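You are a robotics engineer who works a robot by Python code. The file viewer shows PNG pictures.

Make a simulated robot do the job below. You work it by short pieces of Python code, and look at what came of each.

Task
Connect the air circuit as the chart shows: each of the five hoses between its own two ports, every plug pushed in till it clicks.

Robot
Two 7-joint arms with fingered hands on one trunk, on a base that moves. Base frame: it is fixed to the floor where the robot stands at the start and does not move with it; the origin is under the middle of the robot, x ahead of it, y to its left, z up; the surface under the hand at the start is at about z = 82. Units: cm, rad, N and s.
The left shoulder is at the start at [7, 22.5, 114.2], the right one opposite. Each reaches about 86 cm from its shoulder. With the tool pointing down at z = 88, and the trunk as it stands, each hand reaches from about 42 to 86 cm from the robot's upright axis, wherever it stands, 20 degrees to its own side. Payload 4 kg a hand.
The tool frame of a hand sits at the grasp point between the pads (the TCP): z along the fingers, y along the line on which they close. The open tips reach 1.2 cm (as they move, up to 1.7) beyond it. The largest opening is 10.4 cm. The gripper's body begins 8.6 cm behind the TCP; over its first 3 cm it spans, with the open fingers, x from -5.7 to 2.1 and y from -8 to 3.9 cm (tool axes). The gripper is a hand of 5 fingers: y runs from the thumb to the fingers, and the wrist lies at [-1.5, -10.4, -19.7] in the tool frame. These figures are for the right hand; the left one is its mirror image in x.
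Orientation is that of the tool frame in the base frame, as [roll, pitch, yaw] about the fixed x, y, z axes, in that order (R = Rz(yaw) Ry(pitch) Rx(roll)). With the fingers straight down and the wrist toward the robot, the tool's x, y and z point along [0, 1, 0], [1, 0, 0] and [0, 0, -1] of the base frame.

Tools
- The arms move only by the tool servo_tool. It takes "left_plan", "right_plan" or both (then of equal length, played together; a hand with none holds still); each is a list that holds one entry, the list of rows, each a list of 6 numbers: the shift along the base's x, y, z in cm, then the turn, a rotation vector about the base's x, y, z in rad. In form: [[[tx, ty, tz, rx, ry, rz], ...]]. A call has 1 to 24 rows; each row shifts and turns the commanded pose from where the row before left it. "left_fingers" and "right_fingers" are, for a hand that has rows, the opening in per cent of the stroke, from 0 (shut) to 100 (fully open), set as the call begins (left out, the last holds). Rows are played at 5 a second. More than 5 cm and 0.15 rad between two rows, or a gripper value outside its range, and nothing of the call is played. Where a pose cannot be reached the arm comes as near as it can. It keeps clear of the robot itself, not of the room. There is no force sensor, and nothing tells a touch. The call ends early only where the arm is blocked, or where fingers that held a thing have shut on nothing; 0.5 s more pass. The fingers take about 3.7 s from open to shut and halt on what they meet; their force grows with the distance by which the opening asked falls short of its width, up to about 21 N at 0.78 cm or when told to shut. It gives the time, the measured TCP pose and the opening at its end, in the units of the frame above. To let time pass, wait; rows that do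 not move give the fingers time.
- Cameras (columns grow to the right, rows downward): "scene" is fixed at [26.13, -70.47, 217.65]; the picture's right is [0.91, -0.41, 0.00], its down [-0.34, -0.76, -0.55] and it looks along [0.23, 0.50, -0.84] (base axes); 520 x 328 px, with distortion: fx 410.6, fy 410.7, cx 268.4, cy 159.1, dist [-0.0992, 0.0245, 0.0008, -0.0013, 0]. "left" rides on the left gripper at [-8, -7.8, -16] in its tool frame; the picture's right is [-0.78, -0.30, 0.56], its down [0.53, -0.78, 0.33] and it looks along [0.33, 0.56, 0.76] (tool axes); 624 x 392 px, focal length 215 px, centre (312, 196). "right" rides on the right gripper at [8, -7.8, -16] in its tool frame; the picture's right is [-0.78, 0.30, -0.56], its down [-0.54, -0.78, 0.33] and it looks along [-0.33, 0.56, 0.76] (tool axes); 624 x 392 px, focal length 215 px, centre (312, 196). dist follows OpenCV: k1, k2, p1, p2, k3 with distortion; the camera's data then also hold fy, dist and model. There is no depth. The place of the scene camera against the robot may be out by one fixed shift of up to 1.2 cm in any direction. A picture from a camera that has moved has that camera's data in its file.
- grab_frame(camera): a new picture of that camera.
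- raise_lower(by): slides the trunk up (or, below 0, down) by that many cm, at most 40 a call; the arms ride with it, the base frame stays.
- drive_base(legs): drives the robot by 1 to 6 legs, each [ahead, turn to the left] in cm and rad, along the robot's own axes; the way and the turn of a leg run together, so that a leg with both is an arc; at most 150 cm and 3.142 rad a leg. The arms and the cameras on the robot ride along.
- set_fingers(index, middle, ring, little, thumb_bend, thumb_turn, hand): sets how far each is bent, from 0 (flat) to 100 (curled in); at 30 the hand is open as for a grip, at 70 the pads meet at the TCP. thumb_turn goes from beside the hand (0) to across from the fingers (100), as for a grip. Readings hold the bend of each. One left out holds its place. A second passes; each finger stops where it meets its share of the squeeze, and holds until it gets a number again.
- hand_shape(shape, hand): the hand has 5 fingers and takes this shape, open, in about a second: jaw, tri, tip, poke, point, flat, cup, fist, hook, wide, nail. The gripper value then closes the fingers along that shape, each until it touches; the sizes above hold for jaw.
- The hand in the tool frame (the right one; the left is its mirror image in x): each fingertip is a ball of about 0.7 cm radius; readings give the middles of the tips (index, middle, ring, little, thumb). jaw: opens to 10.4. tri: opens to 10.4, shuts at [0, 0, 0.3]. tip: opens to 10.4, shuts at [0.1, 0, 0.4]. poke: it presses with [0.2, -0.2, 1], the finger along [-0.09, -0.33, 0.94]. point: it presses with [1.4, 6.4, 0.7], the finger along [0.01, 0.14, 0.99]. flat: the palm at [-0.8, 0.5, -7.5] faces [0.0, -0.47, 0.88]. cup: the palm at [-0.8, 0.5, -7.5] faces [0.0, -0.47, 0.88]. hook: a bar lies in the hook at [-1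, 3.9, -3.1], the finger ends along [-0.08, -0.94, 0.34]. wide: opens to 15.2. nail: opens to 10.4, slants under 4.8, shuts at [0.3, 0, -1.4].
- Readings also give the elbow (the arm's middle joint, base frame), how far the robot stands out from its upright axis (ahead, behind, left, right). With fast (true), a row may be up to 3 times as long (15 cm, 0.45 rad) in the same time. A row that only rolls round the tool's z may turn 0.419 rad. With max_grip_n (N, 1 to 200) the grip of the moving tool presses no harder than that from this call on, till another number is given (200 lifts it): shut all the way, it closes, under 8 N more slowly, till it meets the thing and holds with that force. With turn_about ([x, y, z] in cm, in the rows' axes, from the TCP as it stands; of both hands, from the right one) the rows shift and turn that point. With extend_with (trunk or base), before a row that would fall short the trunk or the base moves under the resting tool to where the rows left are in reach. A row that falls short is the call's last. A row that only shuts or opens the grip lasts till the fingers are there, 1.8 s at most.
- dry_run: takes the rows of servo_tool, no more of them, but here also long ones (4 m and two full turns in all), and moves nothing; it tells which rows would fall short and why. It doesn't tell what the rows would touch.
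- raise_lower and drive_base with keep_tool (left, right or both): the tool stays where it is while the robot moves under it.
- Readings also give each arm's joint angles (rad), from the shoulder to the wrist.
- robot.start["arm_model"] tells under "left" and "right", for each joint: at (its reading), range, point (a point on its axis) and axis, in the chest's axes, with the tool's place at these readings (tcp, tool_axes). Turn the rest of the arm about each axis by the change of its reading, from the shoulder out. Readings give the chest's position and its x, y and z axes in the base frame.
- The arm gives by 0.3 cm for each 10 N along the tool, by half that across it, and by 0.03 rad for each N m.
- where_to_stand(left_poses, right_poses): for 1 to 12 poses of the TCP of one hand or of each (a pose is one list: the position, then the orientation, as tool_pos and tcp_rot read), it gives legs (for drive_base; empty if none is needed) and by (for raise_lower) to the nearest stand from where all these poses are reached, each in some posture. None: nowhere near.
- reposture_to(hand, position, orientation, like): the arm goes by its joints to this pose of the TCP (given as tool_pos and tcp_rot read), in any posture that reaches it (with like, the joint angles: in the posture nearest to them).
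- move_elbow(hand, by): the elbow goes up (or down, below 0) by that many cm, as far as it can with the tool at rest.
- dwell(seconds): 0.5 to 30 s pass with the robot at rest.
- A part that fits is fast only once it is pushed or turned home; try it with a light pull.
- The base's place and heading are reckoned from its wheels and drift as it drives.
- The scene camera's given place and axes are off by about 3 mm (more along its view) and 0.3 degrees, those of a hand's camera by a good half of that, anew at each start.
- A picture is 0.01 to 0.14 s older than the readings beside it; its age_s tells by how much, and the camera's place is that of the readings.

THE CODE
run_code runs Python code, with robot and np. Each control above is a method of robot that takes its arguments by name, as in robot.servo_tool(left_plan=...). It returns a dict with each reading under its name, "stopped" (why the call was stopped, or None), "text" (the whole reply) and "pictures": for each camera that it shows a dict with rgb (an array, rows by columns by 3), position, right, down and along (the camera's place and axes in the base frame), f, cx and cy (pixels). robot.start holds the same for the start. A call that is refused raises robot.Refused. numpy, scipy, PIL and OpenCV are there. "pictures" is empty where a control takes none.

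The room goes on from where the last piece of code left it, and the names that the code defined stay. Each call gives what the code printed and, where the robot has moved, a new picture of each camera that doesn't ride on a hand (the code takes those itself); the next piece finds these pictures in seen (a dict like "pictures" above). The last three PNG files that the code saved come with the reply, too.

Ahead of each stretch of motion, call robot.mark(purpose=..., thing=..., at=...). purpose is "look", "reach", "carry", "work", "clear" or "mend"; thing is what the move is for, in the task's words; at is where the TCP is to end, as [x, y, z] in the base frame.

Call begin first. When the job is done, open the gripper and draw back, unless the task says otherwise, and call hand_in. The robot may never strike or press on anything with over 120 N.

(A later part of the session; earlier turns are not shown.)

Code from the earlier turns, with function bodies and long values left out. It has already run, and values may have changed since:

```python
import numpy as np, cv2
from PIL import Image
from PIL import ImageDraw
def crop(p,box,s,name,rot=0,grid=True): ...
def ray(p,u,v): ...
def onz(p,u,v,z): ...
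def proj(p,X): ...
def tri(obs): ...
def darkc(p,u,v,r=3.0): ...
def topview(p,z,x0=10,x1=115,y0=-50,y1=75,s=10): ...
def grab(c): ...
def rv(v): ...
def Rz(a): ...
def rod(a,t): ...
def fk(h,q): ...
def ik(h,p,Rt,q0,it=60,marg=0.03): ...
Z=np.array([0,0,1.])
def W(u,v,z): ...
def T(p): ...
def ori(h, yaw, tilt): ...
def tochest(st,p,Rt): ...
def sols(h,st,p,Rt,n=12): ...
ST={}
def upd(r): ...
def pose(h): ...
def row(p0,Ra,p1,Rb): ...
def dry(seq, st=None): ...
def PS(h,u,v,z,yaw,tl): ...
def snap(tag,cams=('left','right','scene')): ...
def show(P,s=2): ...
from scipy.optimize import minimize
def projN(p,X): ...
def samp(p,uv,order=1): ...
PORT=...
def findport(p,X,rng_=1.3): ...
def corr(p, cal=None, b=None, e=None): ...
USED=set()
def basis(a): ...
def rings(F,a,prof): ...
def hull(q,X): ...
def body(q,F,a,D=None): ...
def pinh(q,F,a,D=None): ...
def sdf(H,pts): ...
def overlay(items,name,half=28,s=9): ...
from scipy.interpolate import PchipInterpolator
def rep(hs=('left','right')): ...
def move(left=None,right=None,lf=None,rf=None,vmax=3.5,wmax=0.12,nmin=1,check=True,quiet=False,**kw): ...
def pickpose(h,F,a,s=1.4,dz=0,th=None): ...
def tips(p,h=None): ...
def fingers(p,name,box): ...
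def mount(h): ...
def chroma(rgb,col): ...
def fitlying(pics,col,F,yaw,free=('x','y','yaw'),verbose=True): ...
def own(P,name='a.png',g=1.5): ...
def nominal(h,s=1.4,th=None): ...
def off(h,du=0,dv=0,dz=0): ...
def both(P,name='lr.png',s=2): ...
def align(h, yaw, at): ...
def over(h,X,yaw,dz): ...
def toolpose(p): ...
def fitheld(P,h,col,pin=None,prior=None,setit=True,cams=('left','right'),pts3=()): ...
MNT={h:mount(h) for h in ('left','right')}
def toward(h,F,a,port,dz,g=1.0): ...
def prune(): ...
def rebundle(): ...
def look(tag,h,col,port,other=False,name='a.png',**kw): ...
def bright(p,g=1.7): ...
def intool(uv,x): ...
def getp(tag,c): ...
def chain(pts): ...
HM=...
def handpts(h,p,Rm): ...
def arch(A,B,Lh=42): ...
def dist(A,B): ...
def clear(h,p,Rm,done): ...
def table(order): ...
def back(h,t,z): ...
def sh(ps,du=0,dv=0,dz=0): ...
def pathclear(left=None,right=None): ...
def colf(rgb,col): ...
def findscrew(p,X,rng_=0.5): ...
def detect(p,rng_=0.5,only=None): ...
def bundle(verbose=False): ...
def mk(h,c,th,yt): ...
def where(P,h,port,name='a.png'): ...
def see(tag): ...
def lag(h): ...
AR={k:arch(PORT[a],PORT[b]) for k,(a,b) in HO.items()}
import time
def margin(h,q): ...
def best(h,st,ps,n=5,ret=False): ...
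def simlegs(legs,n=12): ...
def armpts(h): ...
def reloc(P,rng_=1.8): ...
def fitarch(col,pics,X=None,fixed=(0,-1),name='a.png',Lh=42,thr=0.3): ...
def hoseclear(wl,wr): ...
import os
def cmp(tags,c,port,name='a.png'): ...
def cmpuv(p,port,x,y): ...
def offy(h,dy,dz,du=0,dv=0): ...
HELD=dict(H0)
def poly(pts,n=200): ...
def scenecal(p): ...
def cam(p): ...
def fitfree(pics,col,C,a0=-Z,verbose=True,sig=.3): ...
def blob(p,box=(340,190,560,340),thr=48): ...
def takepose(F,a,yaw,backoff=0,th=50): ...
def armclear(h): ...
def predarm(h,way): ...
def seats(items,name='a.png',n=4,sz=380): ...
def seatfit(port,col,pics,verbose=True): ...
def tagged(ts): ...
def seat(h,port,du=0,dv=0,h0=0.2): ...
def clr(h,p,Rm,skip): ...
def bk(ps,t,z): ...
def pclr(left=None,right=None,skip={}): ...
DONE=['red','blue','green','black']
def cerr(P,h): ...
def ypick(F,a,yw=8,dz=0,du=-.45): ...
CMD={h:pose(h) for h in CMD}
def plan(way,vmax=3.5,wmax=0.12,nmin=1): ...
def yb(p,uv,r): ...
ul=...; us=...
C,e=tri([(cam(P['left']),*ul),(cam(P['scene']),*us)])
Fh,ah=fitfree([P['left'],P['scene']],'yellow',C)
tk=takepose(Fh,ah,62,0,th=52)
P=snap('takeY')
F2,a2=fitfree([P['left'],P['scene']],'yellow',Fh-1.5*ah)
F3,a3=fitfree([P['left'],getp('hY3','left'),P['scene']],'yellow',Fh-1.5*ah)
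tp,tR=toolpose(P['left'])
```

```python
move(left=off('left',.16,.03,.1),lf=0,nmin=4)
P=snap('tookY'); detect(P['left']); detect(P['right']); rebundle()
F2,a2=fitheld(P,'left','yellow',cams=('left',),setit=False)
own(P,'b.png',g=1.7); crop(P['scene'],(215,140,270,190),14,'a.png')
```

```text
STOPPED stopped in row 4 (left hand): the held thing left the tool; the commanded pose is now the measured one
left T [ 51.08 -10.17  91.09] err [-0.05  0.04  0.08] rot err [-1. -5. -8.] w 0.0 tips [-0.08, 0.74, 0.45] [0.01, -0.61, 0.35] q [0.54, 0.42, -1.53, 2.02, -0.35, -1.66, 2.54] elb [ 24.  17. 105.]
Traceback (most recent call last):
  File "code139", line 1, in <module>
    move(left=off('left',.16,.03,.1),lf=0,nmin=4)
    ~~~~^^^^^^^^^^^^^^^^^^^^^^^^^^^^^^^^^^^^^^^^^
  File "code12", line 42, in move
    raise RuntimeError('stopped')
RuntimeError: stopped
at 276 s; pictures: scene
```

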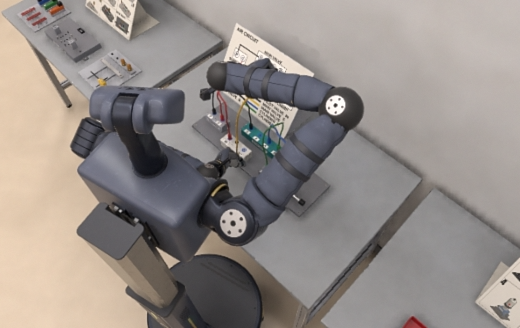

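```python
P=snap('slipY'); detect(P['left']); detect(P['right']); rebundle()
own(P,'b.png',g=1.7); crop(P['scene'],(215,140,270,190),14,'a.png'); both(P)
```

```text
at 280 s; pictures: b.png, a.png, lr.png
```

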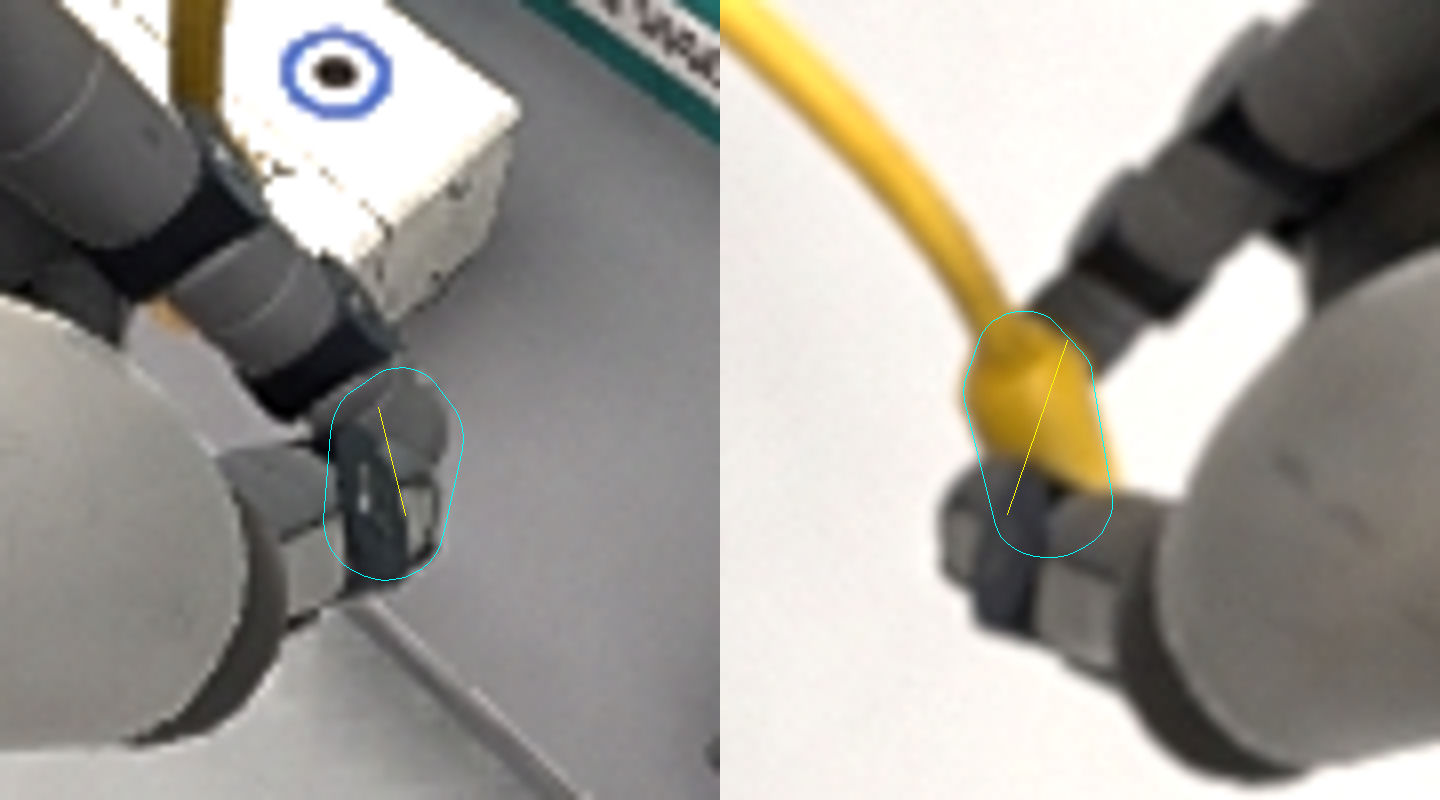

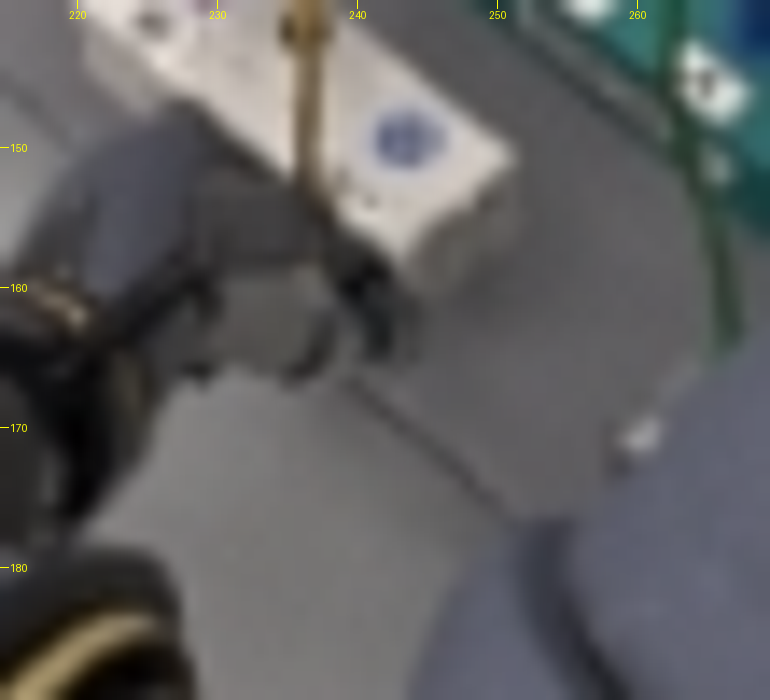

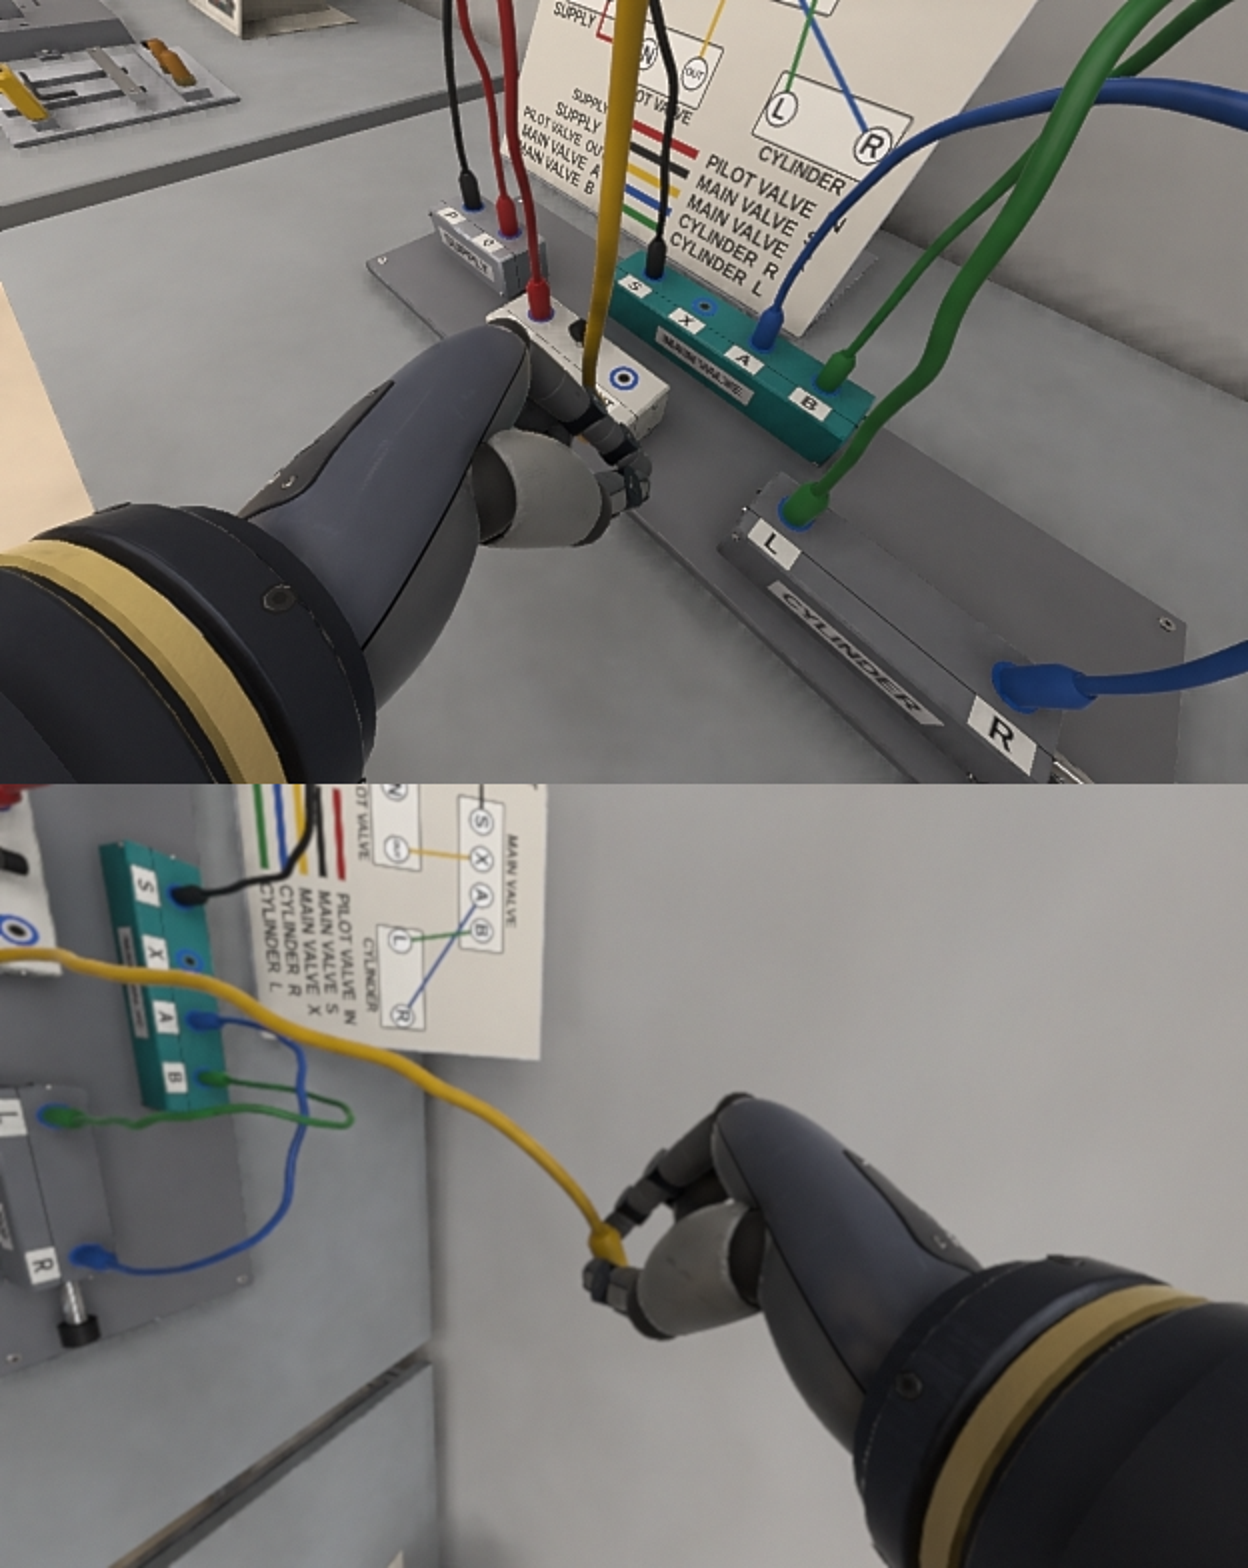

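```python
def own1(items,name,g=1.9):
    ims=[]
    for p in items:
        own({p['cam']:p},'t.png',g=g); im=Image.open('t.png').crop((200,230,600,720)); ImageDraw.Draw(im).text((3,3),p['tag'],fill=(255,0,255)); ims.append(im.copy())
    out=Image.new('RGB',(400*4,490*((len(ims)+3)//4)))
    for i,im in enumerate(ims): out.paste(im,(400*(i%4),490*(i//4)))
    os.remove('t.png'); out.save(name)
own1([getp(t,'left') for t in ('take','took','takeY','reB1','reB2','reI2','nearA','nearL')],'a.png')
for t in ('take','took','takeY','slipY'): s=getp(t,'left')['st']; print(t,T(s['left_tool_pos']).round(2),s['left_fingertips'][0],s['left_fingertips'][4])
```

```text
take [ 45.8  -14.28  88.31] [0.02, 2.2, 0.39] [0.07, -2.33, 0.29]
took [ 46.04 -14.49  88.3 ] [-0.16, 0.84, 0.4] [0.01, -1.36, 0.24]
takeY [ 50.84 -10.26  91.01] [-0.04, 2.15, 0.41] [0.02, -2.29, 0.28]
slipY [ 51.08 -10.17  91.09] [-0.08, 0.74, 0.45] [0.01, -0.61, 0.35]
at 280 s; pictures: a.png
```

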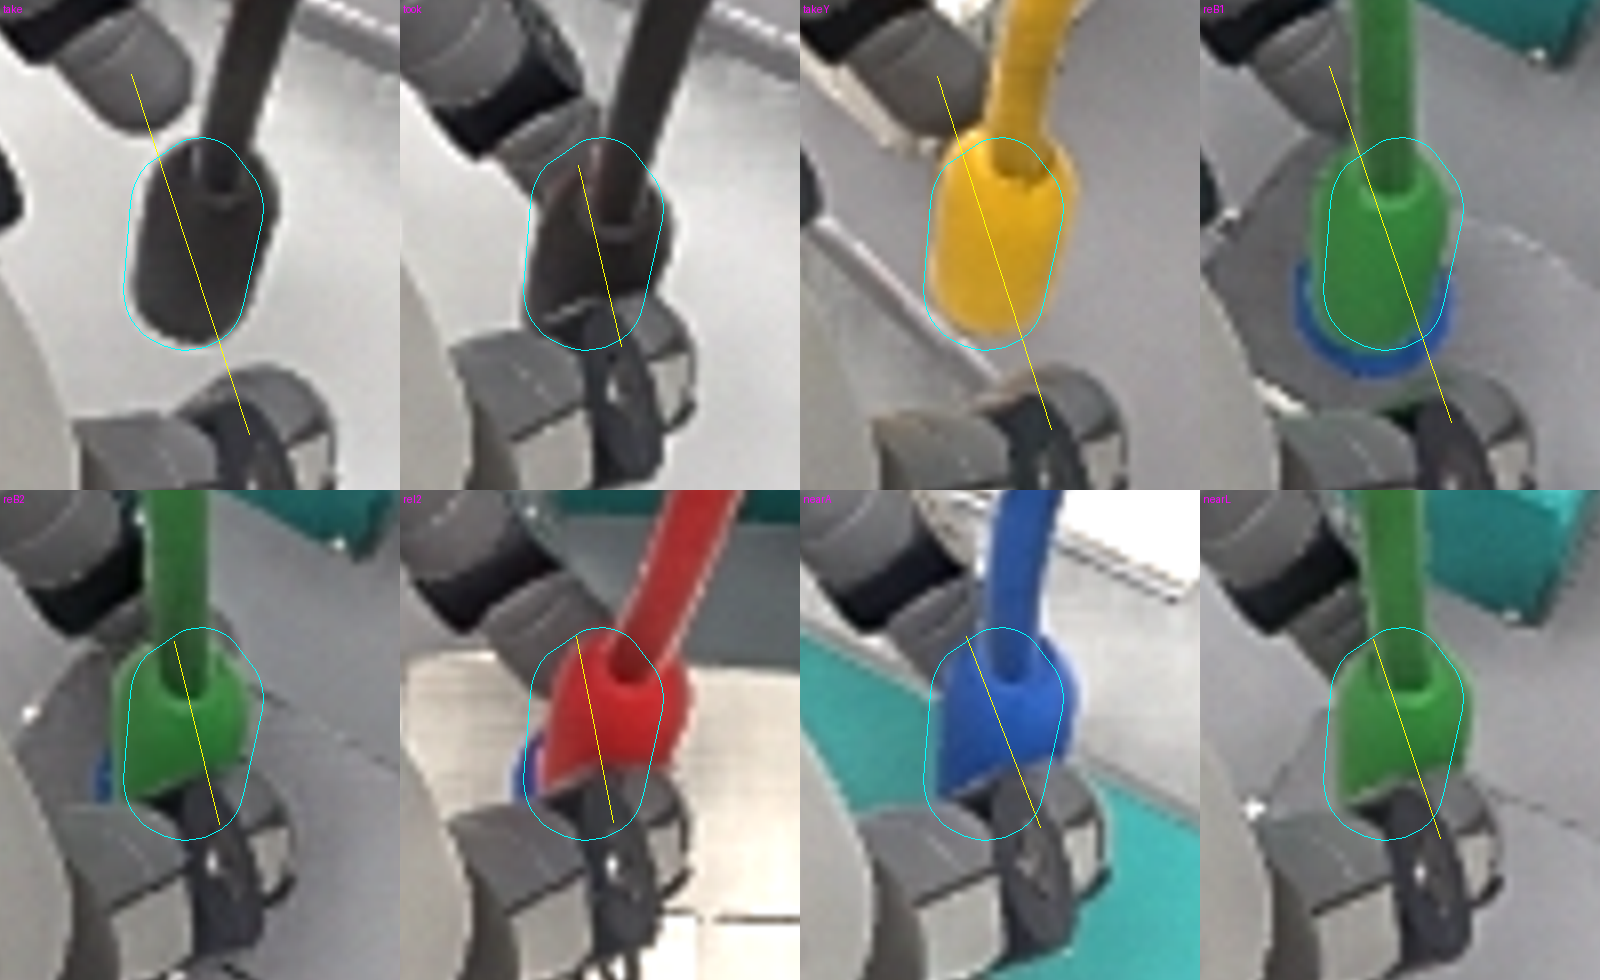

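```python
def sy(ps,dy):
    y=ps[1][:,1].copy(); y[2]=0; return (ps[0]+dy*y/np.linalg.norm(y),ps[1])
wl=[sy(bk(tk,1.2,0),-4.0),sy(bk(tk,3.8,0),-3.2),bk(tk,4.2,0)]
print(dry({'left':wl})[:80])
robot.mark(purpose="mend",thing="free plug of the yellow hose, slipped from the pinch",at=wl[-1][0].round(1).tolist())
RAMP=2
try: move(left=wl,lf=30,vmax=0.9)
finally: RAMP=1
for i in range(6):
    P=snap('hY4',('left','scene')); ul=yb(P['left'],projN(cam(P['left']),Fh-1.5*ah),40); us=yb(P['scene'],(242,163),14); print(ul.round(1),us.round(1)); time.sleep(.07*i)
detect(P['left']); rebundle()
C,e=tri([(cam(P['left']),*ul),(cam(P['scene']),*us)]); print(T(C),e)
Fh,ah=fitfree([P['left'],P['scene']],'yellow',C); overlay([(P['left'],Fh,ah),(P['scene'],Fh,ah)],'a.png'); crop(P['left'],(200,100,480,340),3,'b.png')
```

```text
every row is in reach
left fingertips at the last pose, as now bent (base frame)
rows 14 t 286.9 chest z 131.96
left T [47.33 -8.33 90.85] err [ 0.04 -0.11 -0.06] rot err [-1. -5.  2.] w 3.04 tips [-0.04, 2.22, 0.36] [0.01, -2.43, 0.27] q [0.37, 0.51, -1.45, 2.12, -0.48, -1.64, 2.48] elb [ 19.  18. 104.]
[342.7 214.8] [237.9 160.3]
[342.3 217. ] [237.5 161. ]
[341.2 218.9] [237.5 161.5]
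[340.3 220. ] [237.5 161.5]
[340.2 220.3] [237.1 161.4]
[339.9 217.8] [237.4 160.7]
[50.114 -8.539 91.529] [array([ 0.16, -1.02]), array([-0.01,  0.24])]
centre [50.06 -8.58 91.54] lean [ 0.1 -1.3] off [-0.16 -0.09] rms 0.08
at 290 s; pictures: scene, a.png, b.png
```

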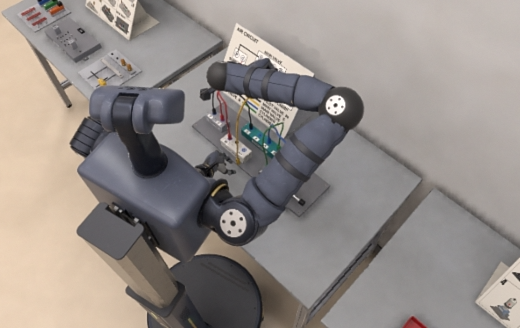

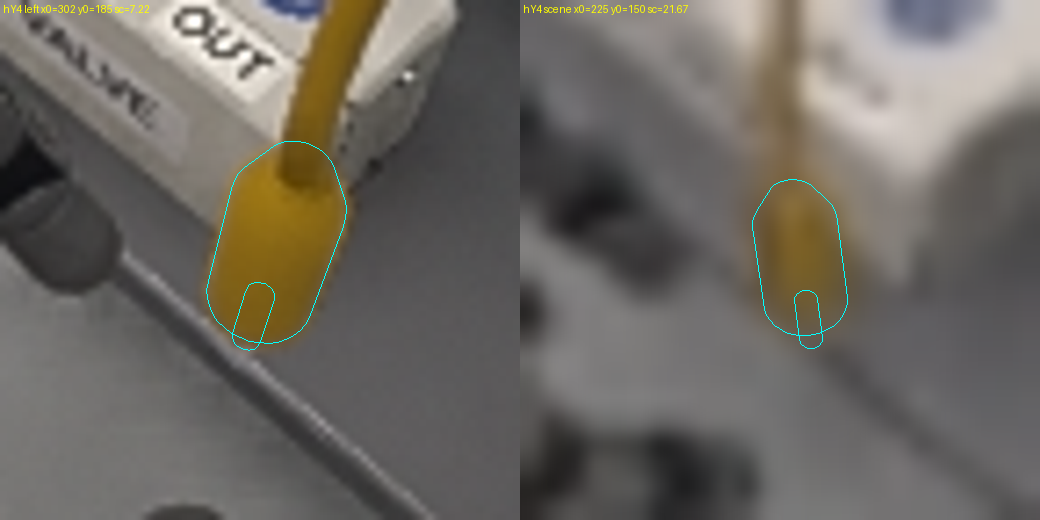

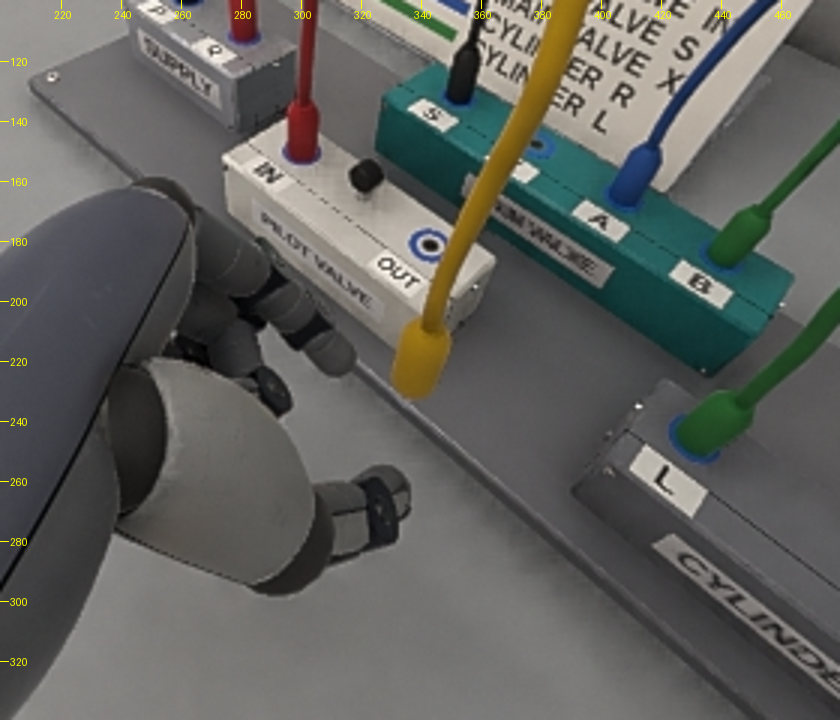

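```python
for i in range(8):
    P=snap('hY5',('left','scene')); ul=yb(P['left'],projN(cam(P['left']),Fh-1.5*ah),40); us=yb(P['scene'],(238,161),14); print(ul.round(1),us.round(1)); time.sleep(.07*i)
detect(P['left']); rebundle()
C,e=tri([(cam(P['left']),*ul),(cam(P['scene']),*us)]); print(T(C),e)
Fh,ah=fitfree([P['left'],P['scene']],'yellow',C); overlay([(P['left'],Fh,ah),(P['scene'],Fh,ah)],'a.png')
Pr=snap('hY5r',('right',)); own1([getp(t,'right') for t in ('shutYellow','liftYellow','hangY','hY2','takeY','slipY','hY5r','hangRest')],'b.png',g=1.4)
```

```text
[341.8 214.4] [237.9 160.1]
[341.8 214.4] [237.9 160.1]
[341.8 214.4] [237.9 160.1]
[341.8 214.4] [237.9 160.1]
[341.8 214.4] [237.9 160.1]
[341.8 214.4] [237.9 160.1]
[341.8 214.4] [237.9 160.1]
[341.8 214.4] [237.9 160.1]
[50.419 -8.475 91.624] [array([ 0.04, -0.43]), array([0.01, 0.1 ])]
centre [50.43 -8.46 91.62] lean [ 2.3 -0.2] off [-0.11 -0.12] rms 0.07
at 291 s; pictures: a.png, b.png
```

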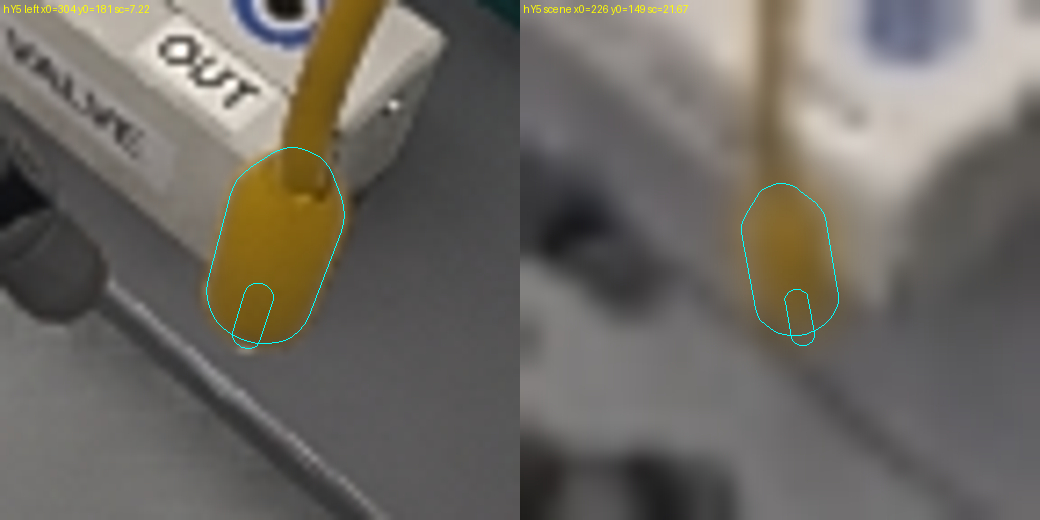

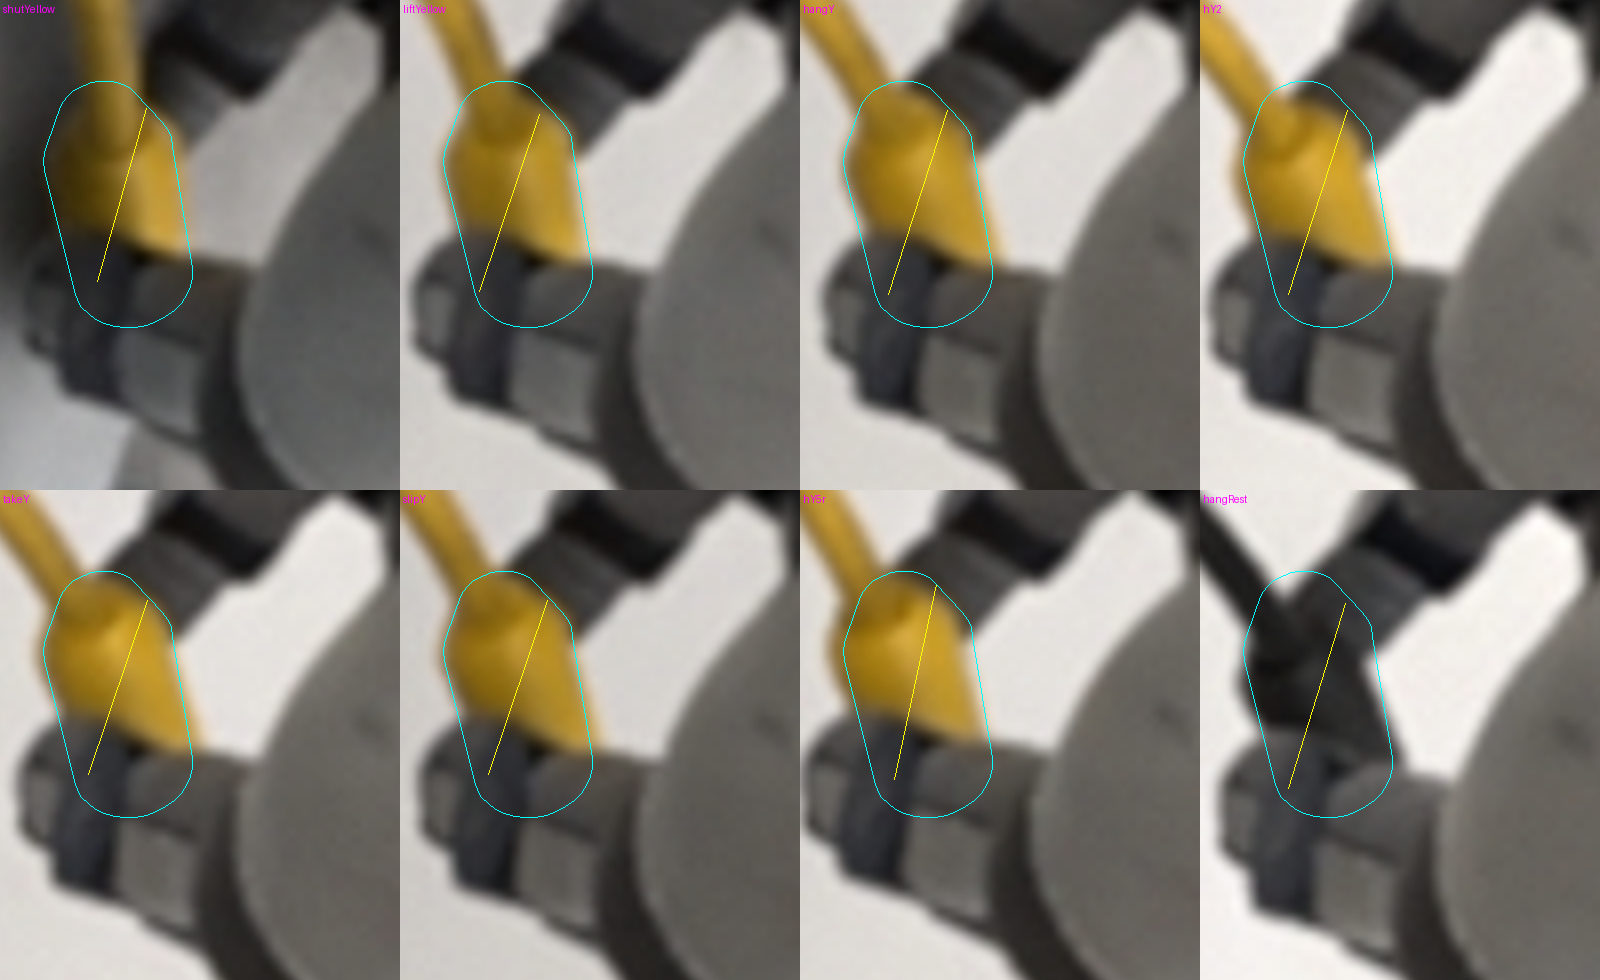

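```python
Cc=W(50.25,-8.52,91.57); ah=np.array([.02,0,-1.]); ah/=np.linalg.norm(ah); Fh=Cc+1.5*ah
tk=takepose(Fh,ah,62,-0.2,th=52)
robot.mark(purpose="mend",thing="free plug of the yellow hose, gripped anew",at=tk[0].round(1).tolist())
move(left=[takepose(Fh,ah,62,1.7,th=52),tk],vmax=1.0)
for i in range(6):
    P=snap('takeY2',('left','scene')); print(yb(P['left'],(320,240),40).round(1)); time.sleep(.05*i)
detect(P['left']); rebundle()
F2,a2=fitfree([P['left'],P['scene']],'yellow',Fh-1.5*ah)
tp,tR=toolpose(P['left']); print('in tool',(tR.T@(F2-1.5*a2-tp)).round(2),'shift',T(F2-1.5*a2-tp-tR@np.array([-.05,-.05,.33])).round(2))
overlay([(P['left'],F2,a2),(P['scene'],F2,a2,tips(P['left']))],'a.png'); own1([getp('take','left'),getp('takeY','left'),P['left'],getp('reB1','left')],'b.png')
```

```text
rows 5 t 292.0 chest z 131.99
left T [50.15 -8.59 91.77] err [-0.08 -0.14 -0.02] rot err [-0. -2. -1.] w 3.04 tips [-0.04, 2.22, 0.36] [0.01, -2.43, 0.27] q [0.43, 0.46, -1.42, 2.08, -0.41, -1.65, 2.43] elb [ 21.  17. 105.]
[318.7 236.2]
[318.7 236.4]
[318.6 236.3]
[318.7 236.4]
[318.6 236.5]
[318.6 236.5]
centre [50.34 -8.56 91.93] lean [ 1.9 -0.3] off [ 0.06 -0.12] rms 0.1
in tool [-0.24 -0.01  0.07] shift [0.01 0.04 0.32]
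at 292 s; pictures: scene, a.png, b.png
```

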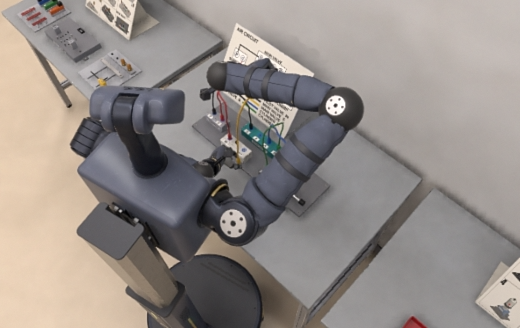

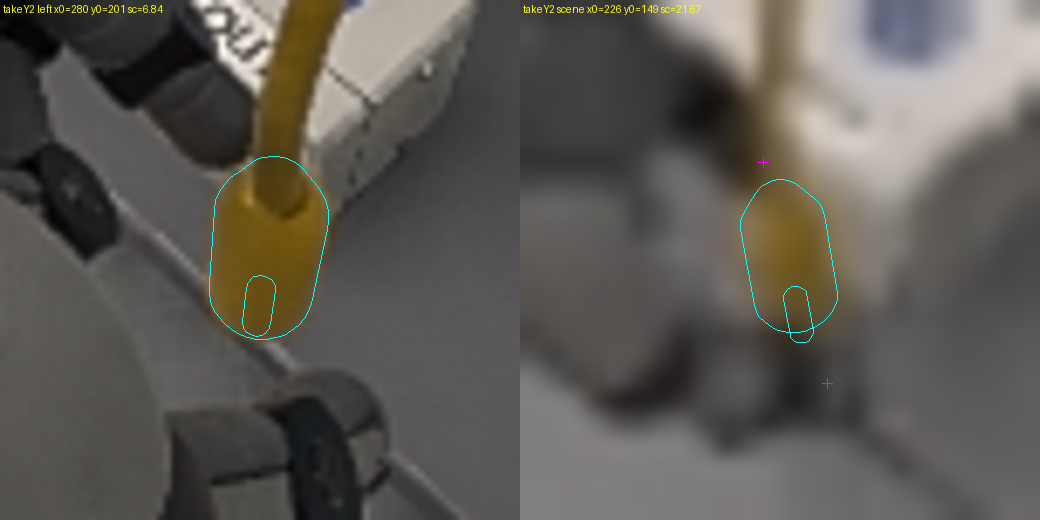

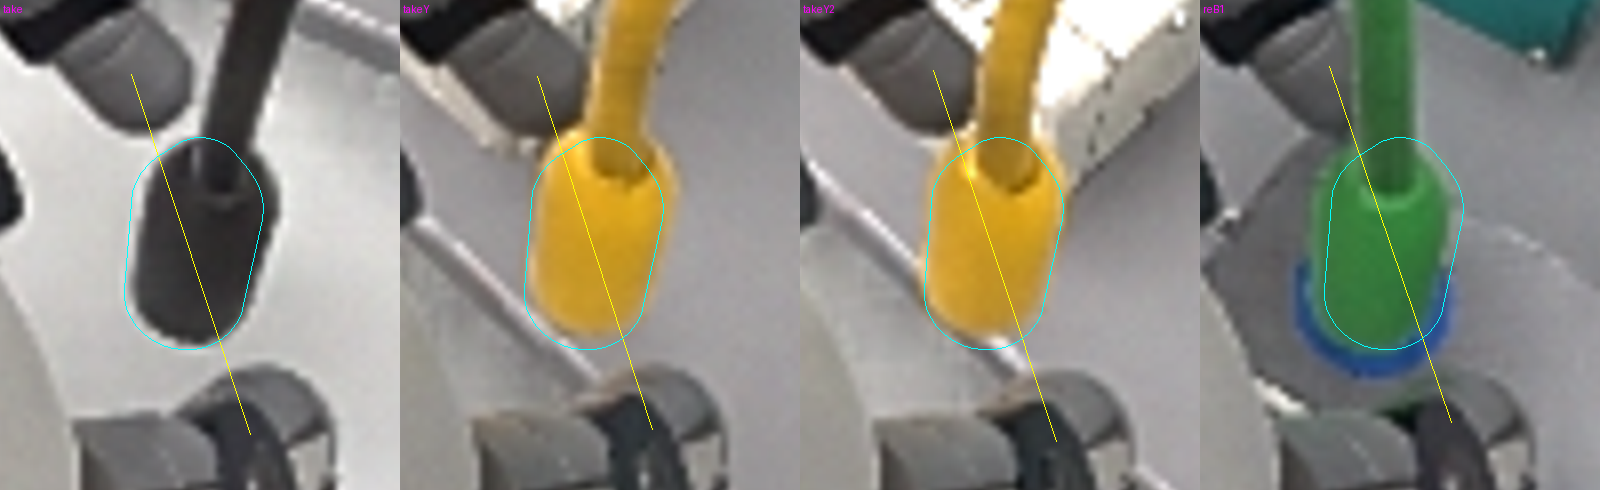

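```python
move(left=bk(CMD['left'],-.16,.15),lf=0,nmin=4,max_grip_n=6)
P=snap('tookY'); detect(P['left']); detect(P['right']); rebundle()
own1([getp('takeY2','left'),P['left'],getp('took','left'),getp('reB2','left')],'b.png'); crop(P['scene'],(215,140,270,190),14,'a.png')
```

```text
rows 4 t 294.0 chest z 131.99
left T [50.35 -8.67 91.78] err [-0.03 -0.14 -0.16] rot err [-0. -2. -1.] w 1.06 tips [-0.04, 1.24, 0.37] [-0.03, -1.29, 0.27] q [0.44, 0.46, -1.41, 2.08, -0.41, -1.65, 2.42] elb [ 21.  17. 104.]
at 294 s; pictures: scene, b.png, a.png
```

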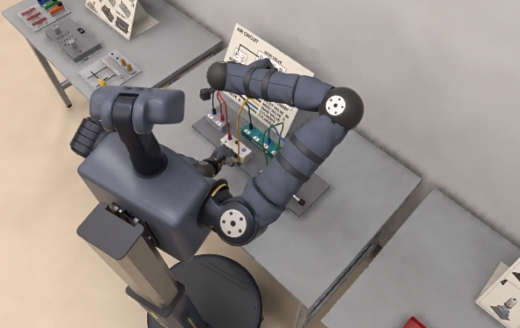

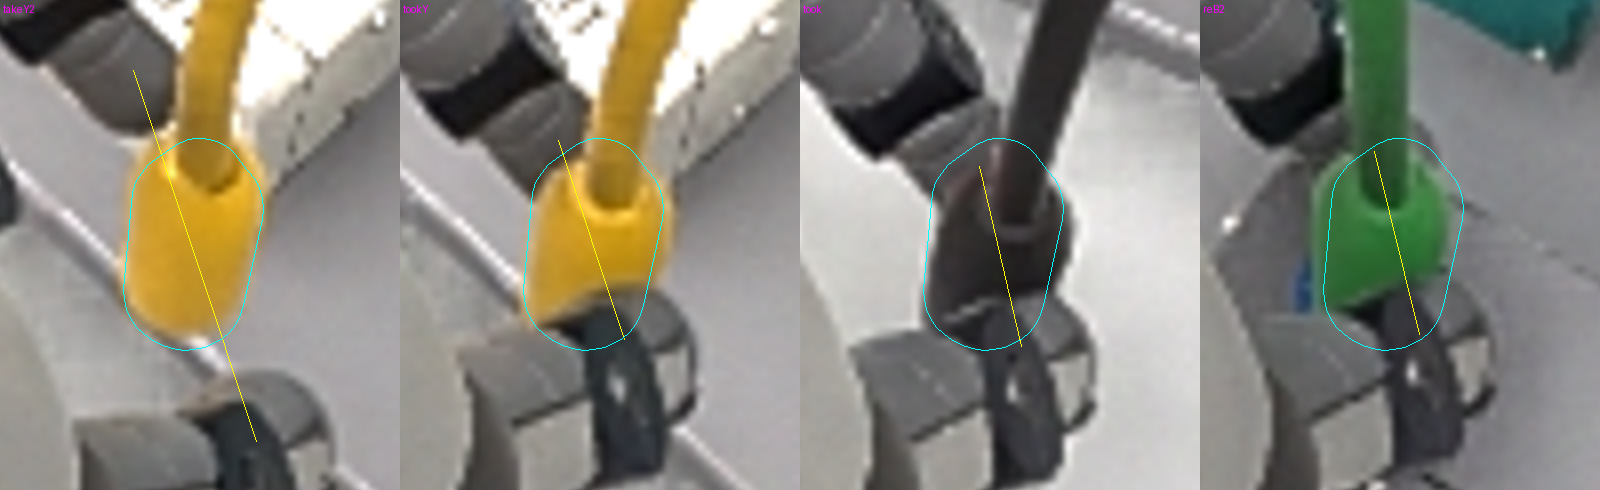

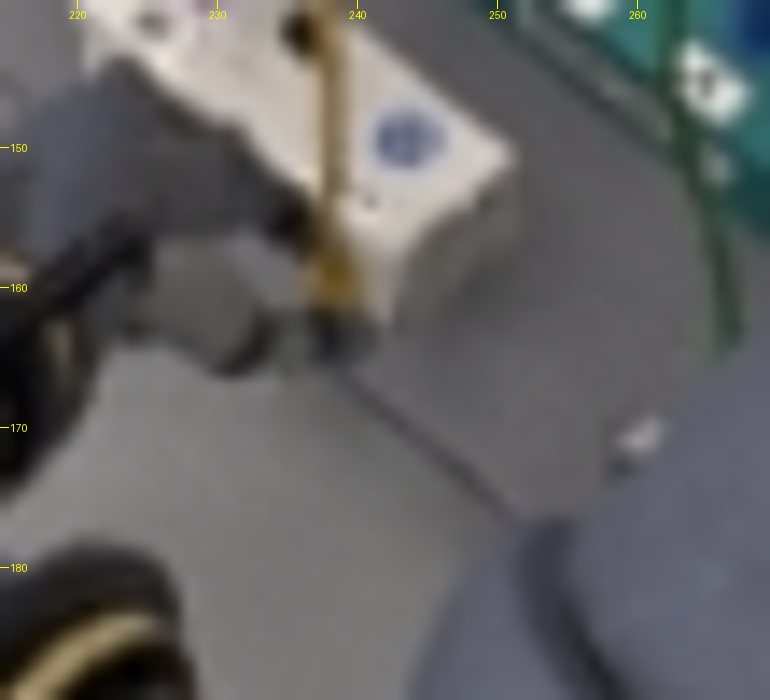

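```python
move(left=off('left'),lf=0,nmin=1,max_grip_n=13)
P=snap('tookY1')
if ST['left_gripper_width']>0.4:
    move(left=off('left'),lf=0,nmin=1,max_grip_n=200)
P=snap('tookY2'); detect(P['left']); detect(P['right']); rebundle()
own1([getp('tookY','left'),getp('tookY1','left'),P['left'],getp('nearL','left')],'b.png'); fitheld(P,'left','yellow',cams=('left',),setit=False)
```

```text
rows 1 t 294.8 chest z 131.99
left T [50.35 -8.67 91.77] err [-0.03 -0.14 -0.17] rot err [-0. -2. -1.] w 0.97 tips [-0.04, 1.24, 0.37] [-0.01, -1.15, 0.35] q [0.44, 0.46, -1.41, 2.08, -0.41, -1.65, 2.42] elb [ 21.  17. 104.]
rows 1 t 295.8 chest z 131.99
left T [50.35 -8.67 91.78] err [-0.03 -0.14 -0.16] rot err [-0. -2. -1.] w 0.83 tips [-0.11, 1.17, 0.39] [0.04, -1.31, 0.29] q [0.44, 0.46, -1.41, 2.08, -0.41, -1.65, 2.42] elb [ 21.  17. 104.]
left in tool: centre [-0.01 -0.19  0.43] theta 47.1 ytilt -7.7 | tip [50.08 -9.1  89.04] lean deg [-6.8 -4.9] off [-0.09  0.  ] rms 0.07
at 296 s; pictures: scene, b.png
```

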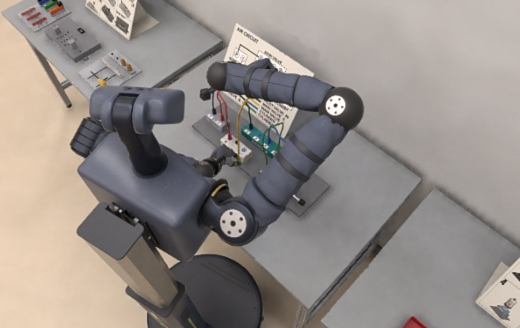

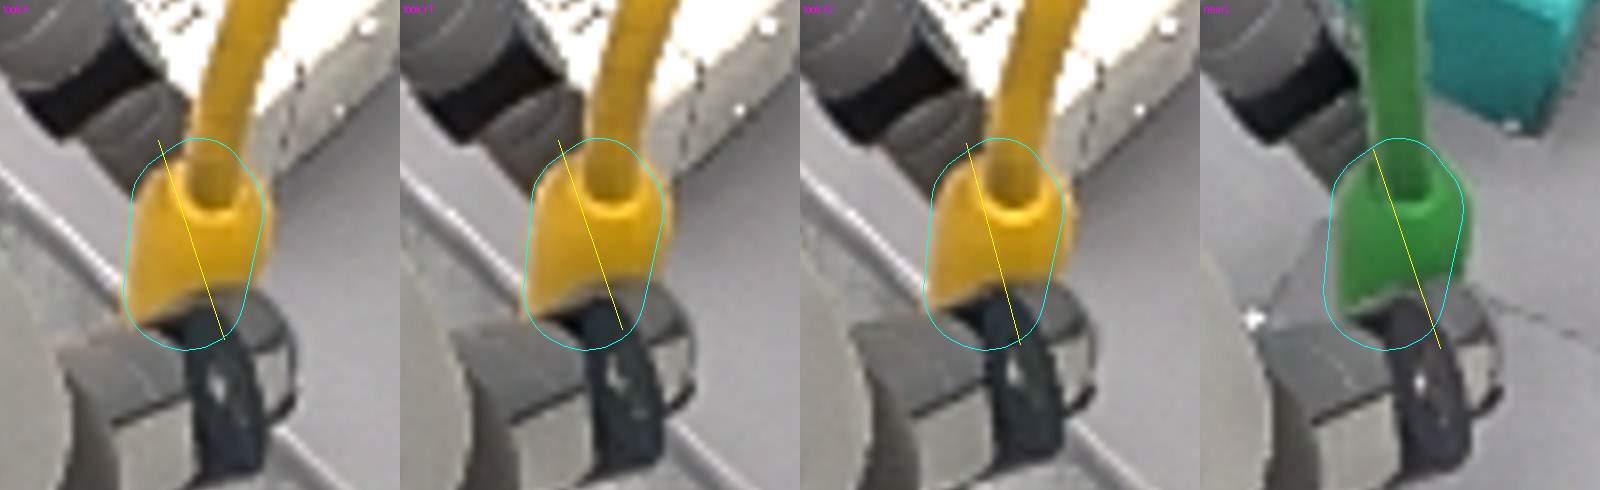

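```python
HELD['left']=mk('left',[-.04,-.1,.38],48,-3)
def rodfit(A,ta,B,tb,Lh=42,n=14,lg=12.5):
    ds=Lh/n; s=np.linspace(0,1,n+1)[:,None]; k=Lh*1.1
    X0=(2*s**3-3*s**2+1)*A+(s**3-2*s**2+s)*k*ta+(-2*s**3+3*s**2)*B+(s**3-s**2)*(-k*tb)
    def E(x):
        Y=np.vstack([A-ds*ta,A,x.reshape(-1,3),B,B-ds*tb]); g=np.zeros_like(Y)
        c=Y[2:]-2*Y[1:-1]+Y[:-2]; w=np.ones((len(c),1)); w[0]=w[-1]=2; e=.5*(w*c**2).sum()/ds**3; c=w*c/ds**3; g[2:]+=c; g[1:-1]-=2*c; g[:-2]+=c
        d=np.diff(Y,axis=0); l=np.linalg.norm(d,axis=1,keepdims=True); e+=.5*((l-ds)**2).sum(); f=(l-ds)*d/l; g[1:]+=f; g[:-1]-=f
        e+=Y[:,2].sum()*ds/lg**3; g[:,2]+=ds/lg**3
        return e*100,g[2:-2].ravel()*100
    x=minimize(E,X0[1:-1].ravel(),jac=True,method='L-BFGS-B',options=dict(maxiter=600,ftol=1e-12)).x
    Y=np.vstack([A,x.reshape(-1,3),B]); return PchipInterpolator(np.arange(n+1),Y)(np.linspace(0,n,29))
def plugend(h,ps): F=ps[0]+ps[1]@HELD[h][0]; a=ps[1]@HELD[h][1]; return F-3*a,-a
def campos(h,ps): q=corr(MNT[h]); return dict(q,position=ps[0]+ps[1]@q['position'],right=ps[1]@q['right'],down=ps[1]@q['down'],along=ps[1]@q['along'])
def los(o,X,S):
    d=o-X; L_=np.linalg.norm(d); d/=L_; t=np.clip((S[:,:3]-X)@d,0,L_-3.5); return (np.linalg.norm(X+t[:,None]*d-S[:,:3],axis=1)-S[:,3]).min()
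print(HM.round(1)[30:].tolist())
pX=over('left','X',78,0.5); HL=handpts('left',*pX)
cp=np.array(ST['chest position']); Cx=np.array(ST['chest axes']).T
ql,_=ik('left',Cx.T@(pX[0]-cp),Cx.T@pX[1],ST['left_joint angles']); pts=fk('left',ql)[2]@Cx.T+cp; AL=np.array(chain([(pts[1],7),(pts[3],6),(pts[5],4.5)])); print('left elbow',T(pts[3]),'wrist',T(pts[5]),'cam',T(campos('left',pX)['position']))
SO=np.concatenate([np.c_[AR[c],np.full(len(AR[c]),.3)] for c in DONE]); PLG=np.array([np.r_[PORT[k]+z*Z,.73] for k in USED for z in (.7,1.5,2.3)])
tip=PORT['X']+0.6*Z; face=PORT['X']+1.8*Z; OBS=np.vstack([HL,AL,PLG])
for el in (20,30,40,50,60,70):
    print(el,[ (az,round(float(min(los(X+35*W(np.cos(np.radians(el))*np.cos(np.radians(az)),np.cos(np.radians(el))*np.sin(np.radians(az)),np.sin(np.radians(el))),X,OBS) for X in (tip,face))),1)) for az in range(-180,31,15)])
```

```text
[[-1.1, 3.0, -8.0, 1.3], [-1.1, 2.2, -8.4, 1.3], [-1.2, 1.3, -8.9, 1.4], [-1.2, 0.5, -9.3, 1.4], [-1.3, -0.3, -9.8, 1.4], [-1.3, -1.2, -10.2, 1.5], [-1.4, -2.0, -10.7, 1.5], [-1.4, -2.8, -11.1, 1.5], [-1.5, -3.7, -11.6, 1.6], [-1.5, -4.5, -12.0, 1.6], [-2.5, -0.6, -6.6, 0.8], [-2.6, -0.9, -4.7, 0.9], [-2.6, -0.9, -4.7, 0.9], [-2.7, 0.2, -4.2, 1.0], [-2.8, 1.4, -3.7, 1.0], [-2.8, 1.4, -3.7, 1.0], [-2.8, 1.7, -4.6, 1.1], [-2.9, 2.0, -5.6, 1.1], [-2.9, 2.2, -6.5, 1.2], [-3.0, 2.5, -7.5, 1.2], [-3.0, 2.8, -8.4, 1.3], [-3.0, 2.8, -8.4, 1.3], [-3.0, 2.0, -8.8, 1.3], [-3.0, 1.2, -9.2, 1.4], [-3.0, 0.4, -9.6, 1.4], [-3.0, -0.4, -10.0, 1.4], [-3.0, -1.3, -10.4, 1.5], [-3.0, -2.1, -10.8, 1.5], [-3.0, -2.9, -11.2, 1.5], [-3.0, -3.7, -11.6, 1.6], [-3.0, -4.5, -12.0, 1.6], [-3.7, -0.6, -7.1, 0.8], [-3.9, -1.0, -5.4, 0.9], [-3.9, -1.0, -5.4, 0.9], [-4.3, 1.0, -4.8, 0.9], [-4.3, 1.0, -4.8, 0.9], [-4.4, 1.3, -5.8, 1.0], [-4.4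, 1.6, -6.8, 1.0], [-4.5, 2.0, -7.8, 1.1], [-4.6, 2.3, -8.8, 1.2], [-4.6, 2.3, -8.8, 1.2], [-4.6, 1.4, -9.2, 1.2], [-4.5, 0.6, -9.6, 1.3], [-4.4, -0.2, -10.0, 1.4], [-4.4, -1.1, -10.4, 1.4], [-4.4, -2.0, -10.8, 1.5], [-4.3, -2.8, -11.2, 1.5], [-4.2, -3.6, -11.6, 1.6], [-4.2, -4.5, -12.0, 1.6], [0.0, -1.9, 0.2, 0.8], [0.0, -2.8, -1.8, 1.0], [0.0, -2.8, -1.8, 1.0], [0.0, -3.1, -2.9, 1.1], [0.0, -3.3, -4.0, 1.2], [0.0, -3.6, -5.1, 1.3], [0.0, -3.6, -5.1, 1.3], [0.0, -3.6, -6.2, 1.4], [0.0, -3.6, -7.3, 1.5], [0.0, -3.5, -8.3, 1.6], [0.0, -3.5, -9.4, 1.7], [0.0, -3.5, -10.5, 1.8], [-1.5, -5.8, -13.5, 3.3], [-1.5, -6.4, -14.3, 3.4], [-1.5, -7.0, -15.0, 3.5], [-1.5, -7.5, -15.8, 3.6], [-1.5, -8.1, -16.6, 3.6], [-1.5, -8.7, -17.4, 3.7], [-1.5, -9.2, -18.2, 3.8], [-1.5, -9.8, -18.9, 3.9], [-1.5, -10.4, -19.7, 4.0], [1.5, -7.0, -15.0, 0.7], [2.4, -7.2, -15.3, 0.7], [3.4, -7.4, -15.6, 0.7], [4.3, -7.6, -15.9, 0.7], [5.2, -7.9, -16.1, 0.7], [6.1, -8.1, -16.4, 0.7], [7.1, -8.3, -16.7, 0.7], [8.0, -8.5, -17.0, 0.7], [8.3, -8.4, -16.8, 2.1]]
left elbow [ 29.073  11.769 105.661] wrist [ 49.804 -11.297 103.82 ] cam [ 59.725 -10.732 107.549]
20 [(-180, -0.2), (-165, 1.0), (-150, 0.7), (-135, 0.4), (-120, 0.0), (-105, -0.1), (-90, -0.6), (-75, 0.4), (-60, 0.8), (-45, 1.1), (-30, 1.3), (-15, 1.4), (0, 1.5), (15, 1.4), (30, 1.0)]
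30 [(-180, -3.6), (-165, -1.6), (-150, -0.5), (-135, -0.1), (-120, -0.3), (-105, -0.5), (-90, -0.2), (-75, 0.2), (-60, 0.6), (-45, 0.9), (-30, 1.2), (-15, 1.4), (0, 1.5), (15, 1.3), (30, 0.9)]
40 [(-180, -2.8), (-165, -4.4), (-150, -2.9), (-135, -0.7), (-120, -0.4), (-105, -0.7), (-90, -0.3), (-75, 0.1), (-60, 0.5), (-45, 0.8), (-30, 1.1), (-15, 1.3), (0, 1.4), (15, 1.1), (30, 0.8)]
50 [(-180, -1.1), (-165, -1.4), (-150, -1.1), (-135, -0.8), (-120, -0.4), (-105, -0.5), (-90, -0.2), (-75, 0.2), (-60, 0.5), (-45, 0.8), (-30, 1.0), (-15, 1.2), (0, 1.3), (15, 1.1), (30, 0.8)]
60 [(-180, -1.0), (-165, -0.2), (-150, -0.0), (-135, -1.4), (-120, -0.3), (-105, -0.5), (-90, -0.3), (-75, 0.1), (-60, 0.5), (-45, 0.8), (-30, 1.0), (-15, 1.1), (0, 1.3), (15, 1.1), (30, 0.8)]
70 [(-180, 0.9), (-165, 0.8), (-150, 0.5), (-135, 0.3), (-120, 0.1), (-105, 0.0), (-90, 0.1), (-75, 0.3), (-60, 0.5), (-45, 0.8), (-30, 0.9), (-15, 1.1), (0, 1.2), (15, 1.1), (30, 0.8)]
at 296 s; pictures: none, as the robot has not moved
```

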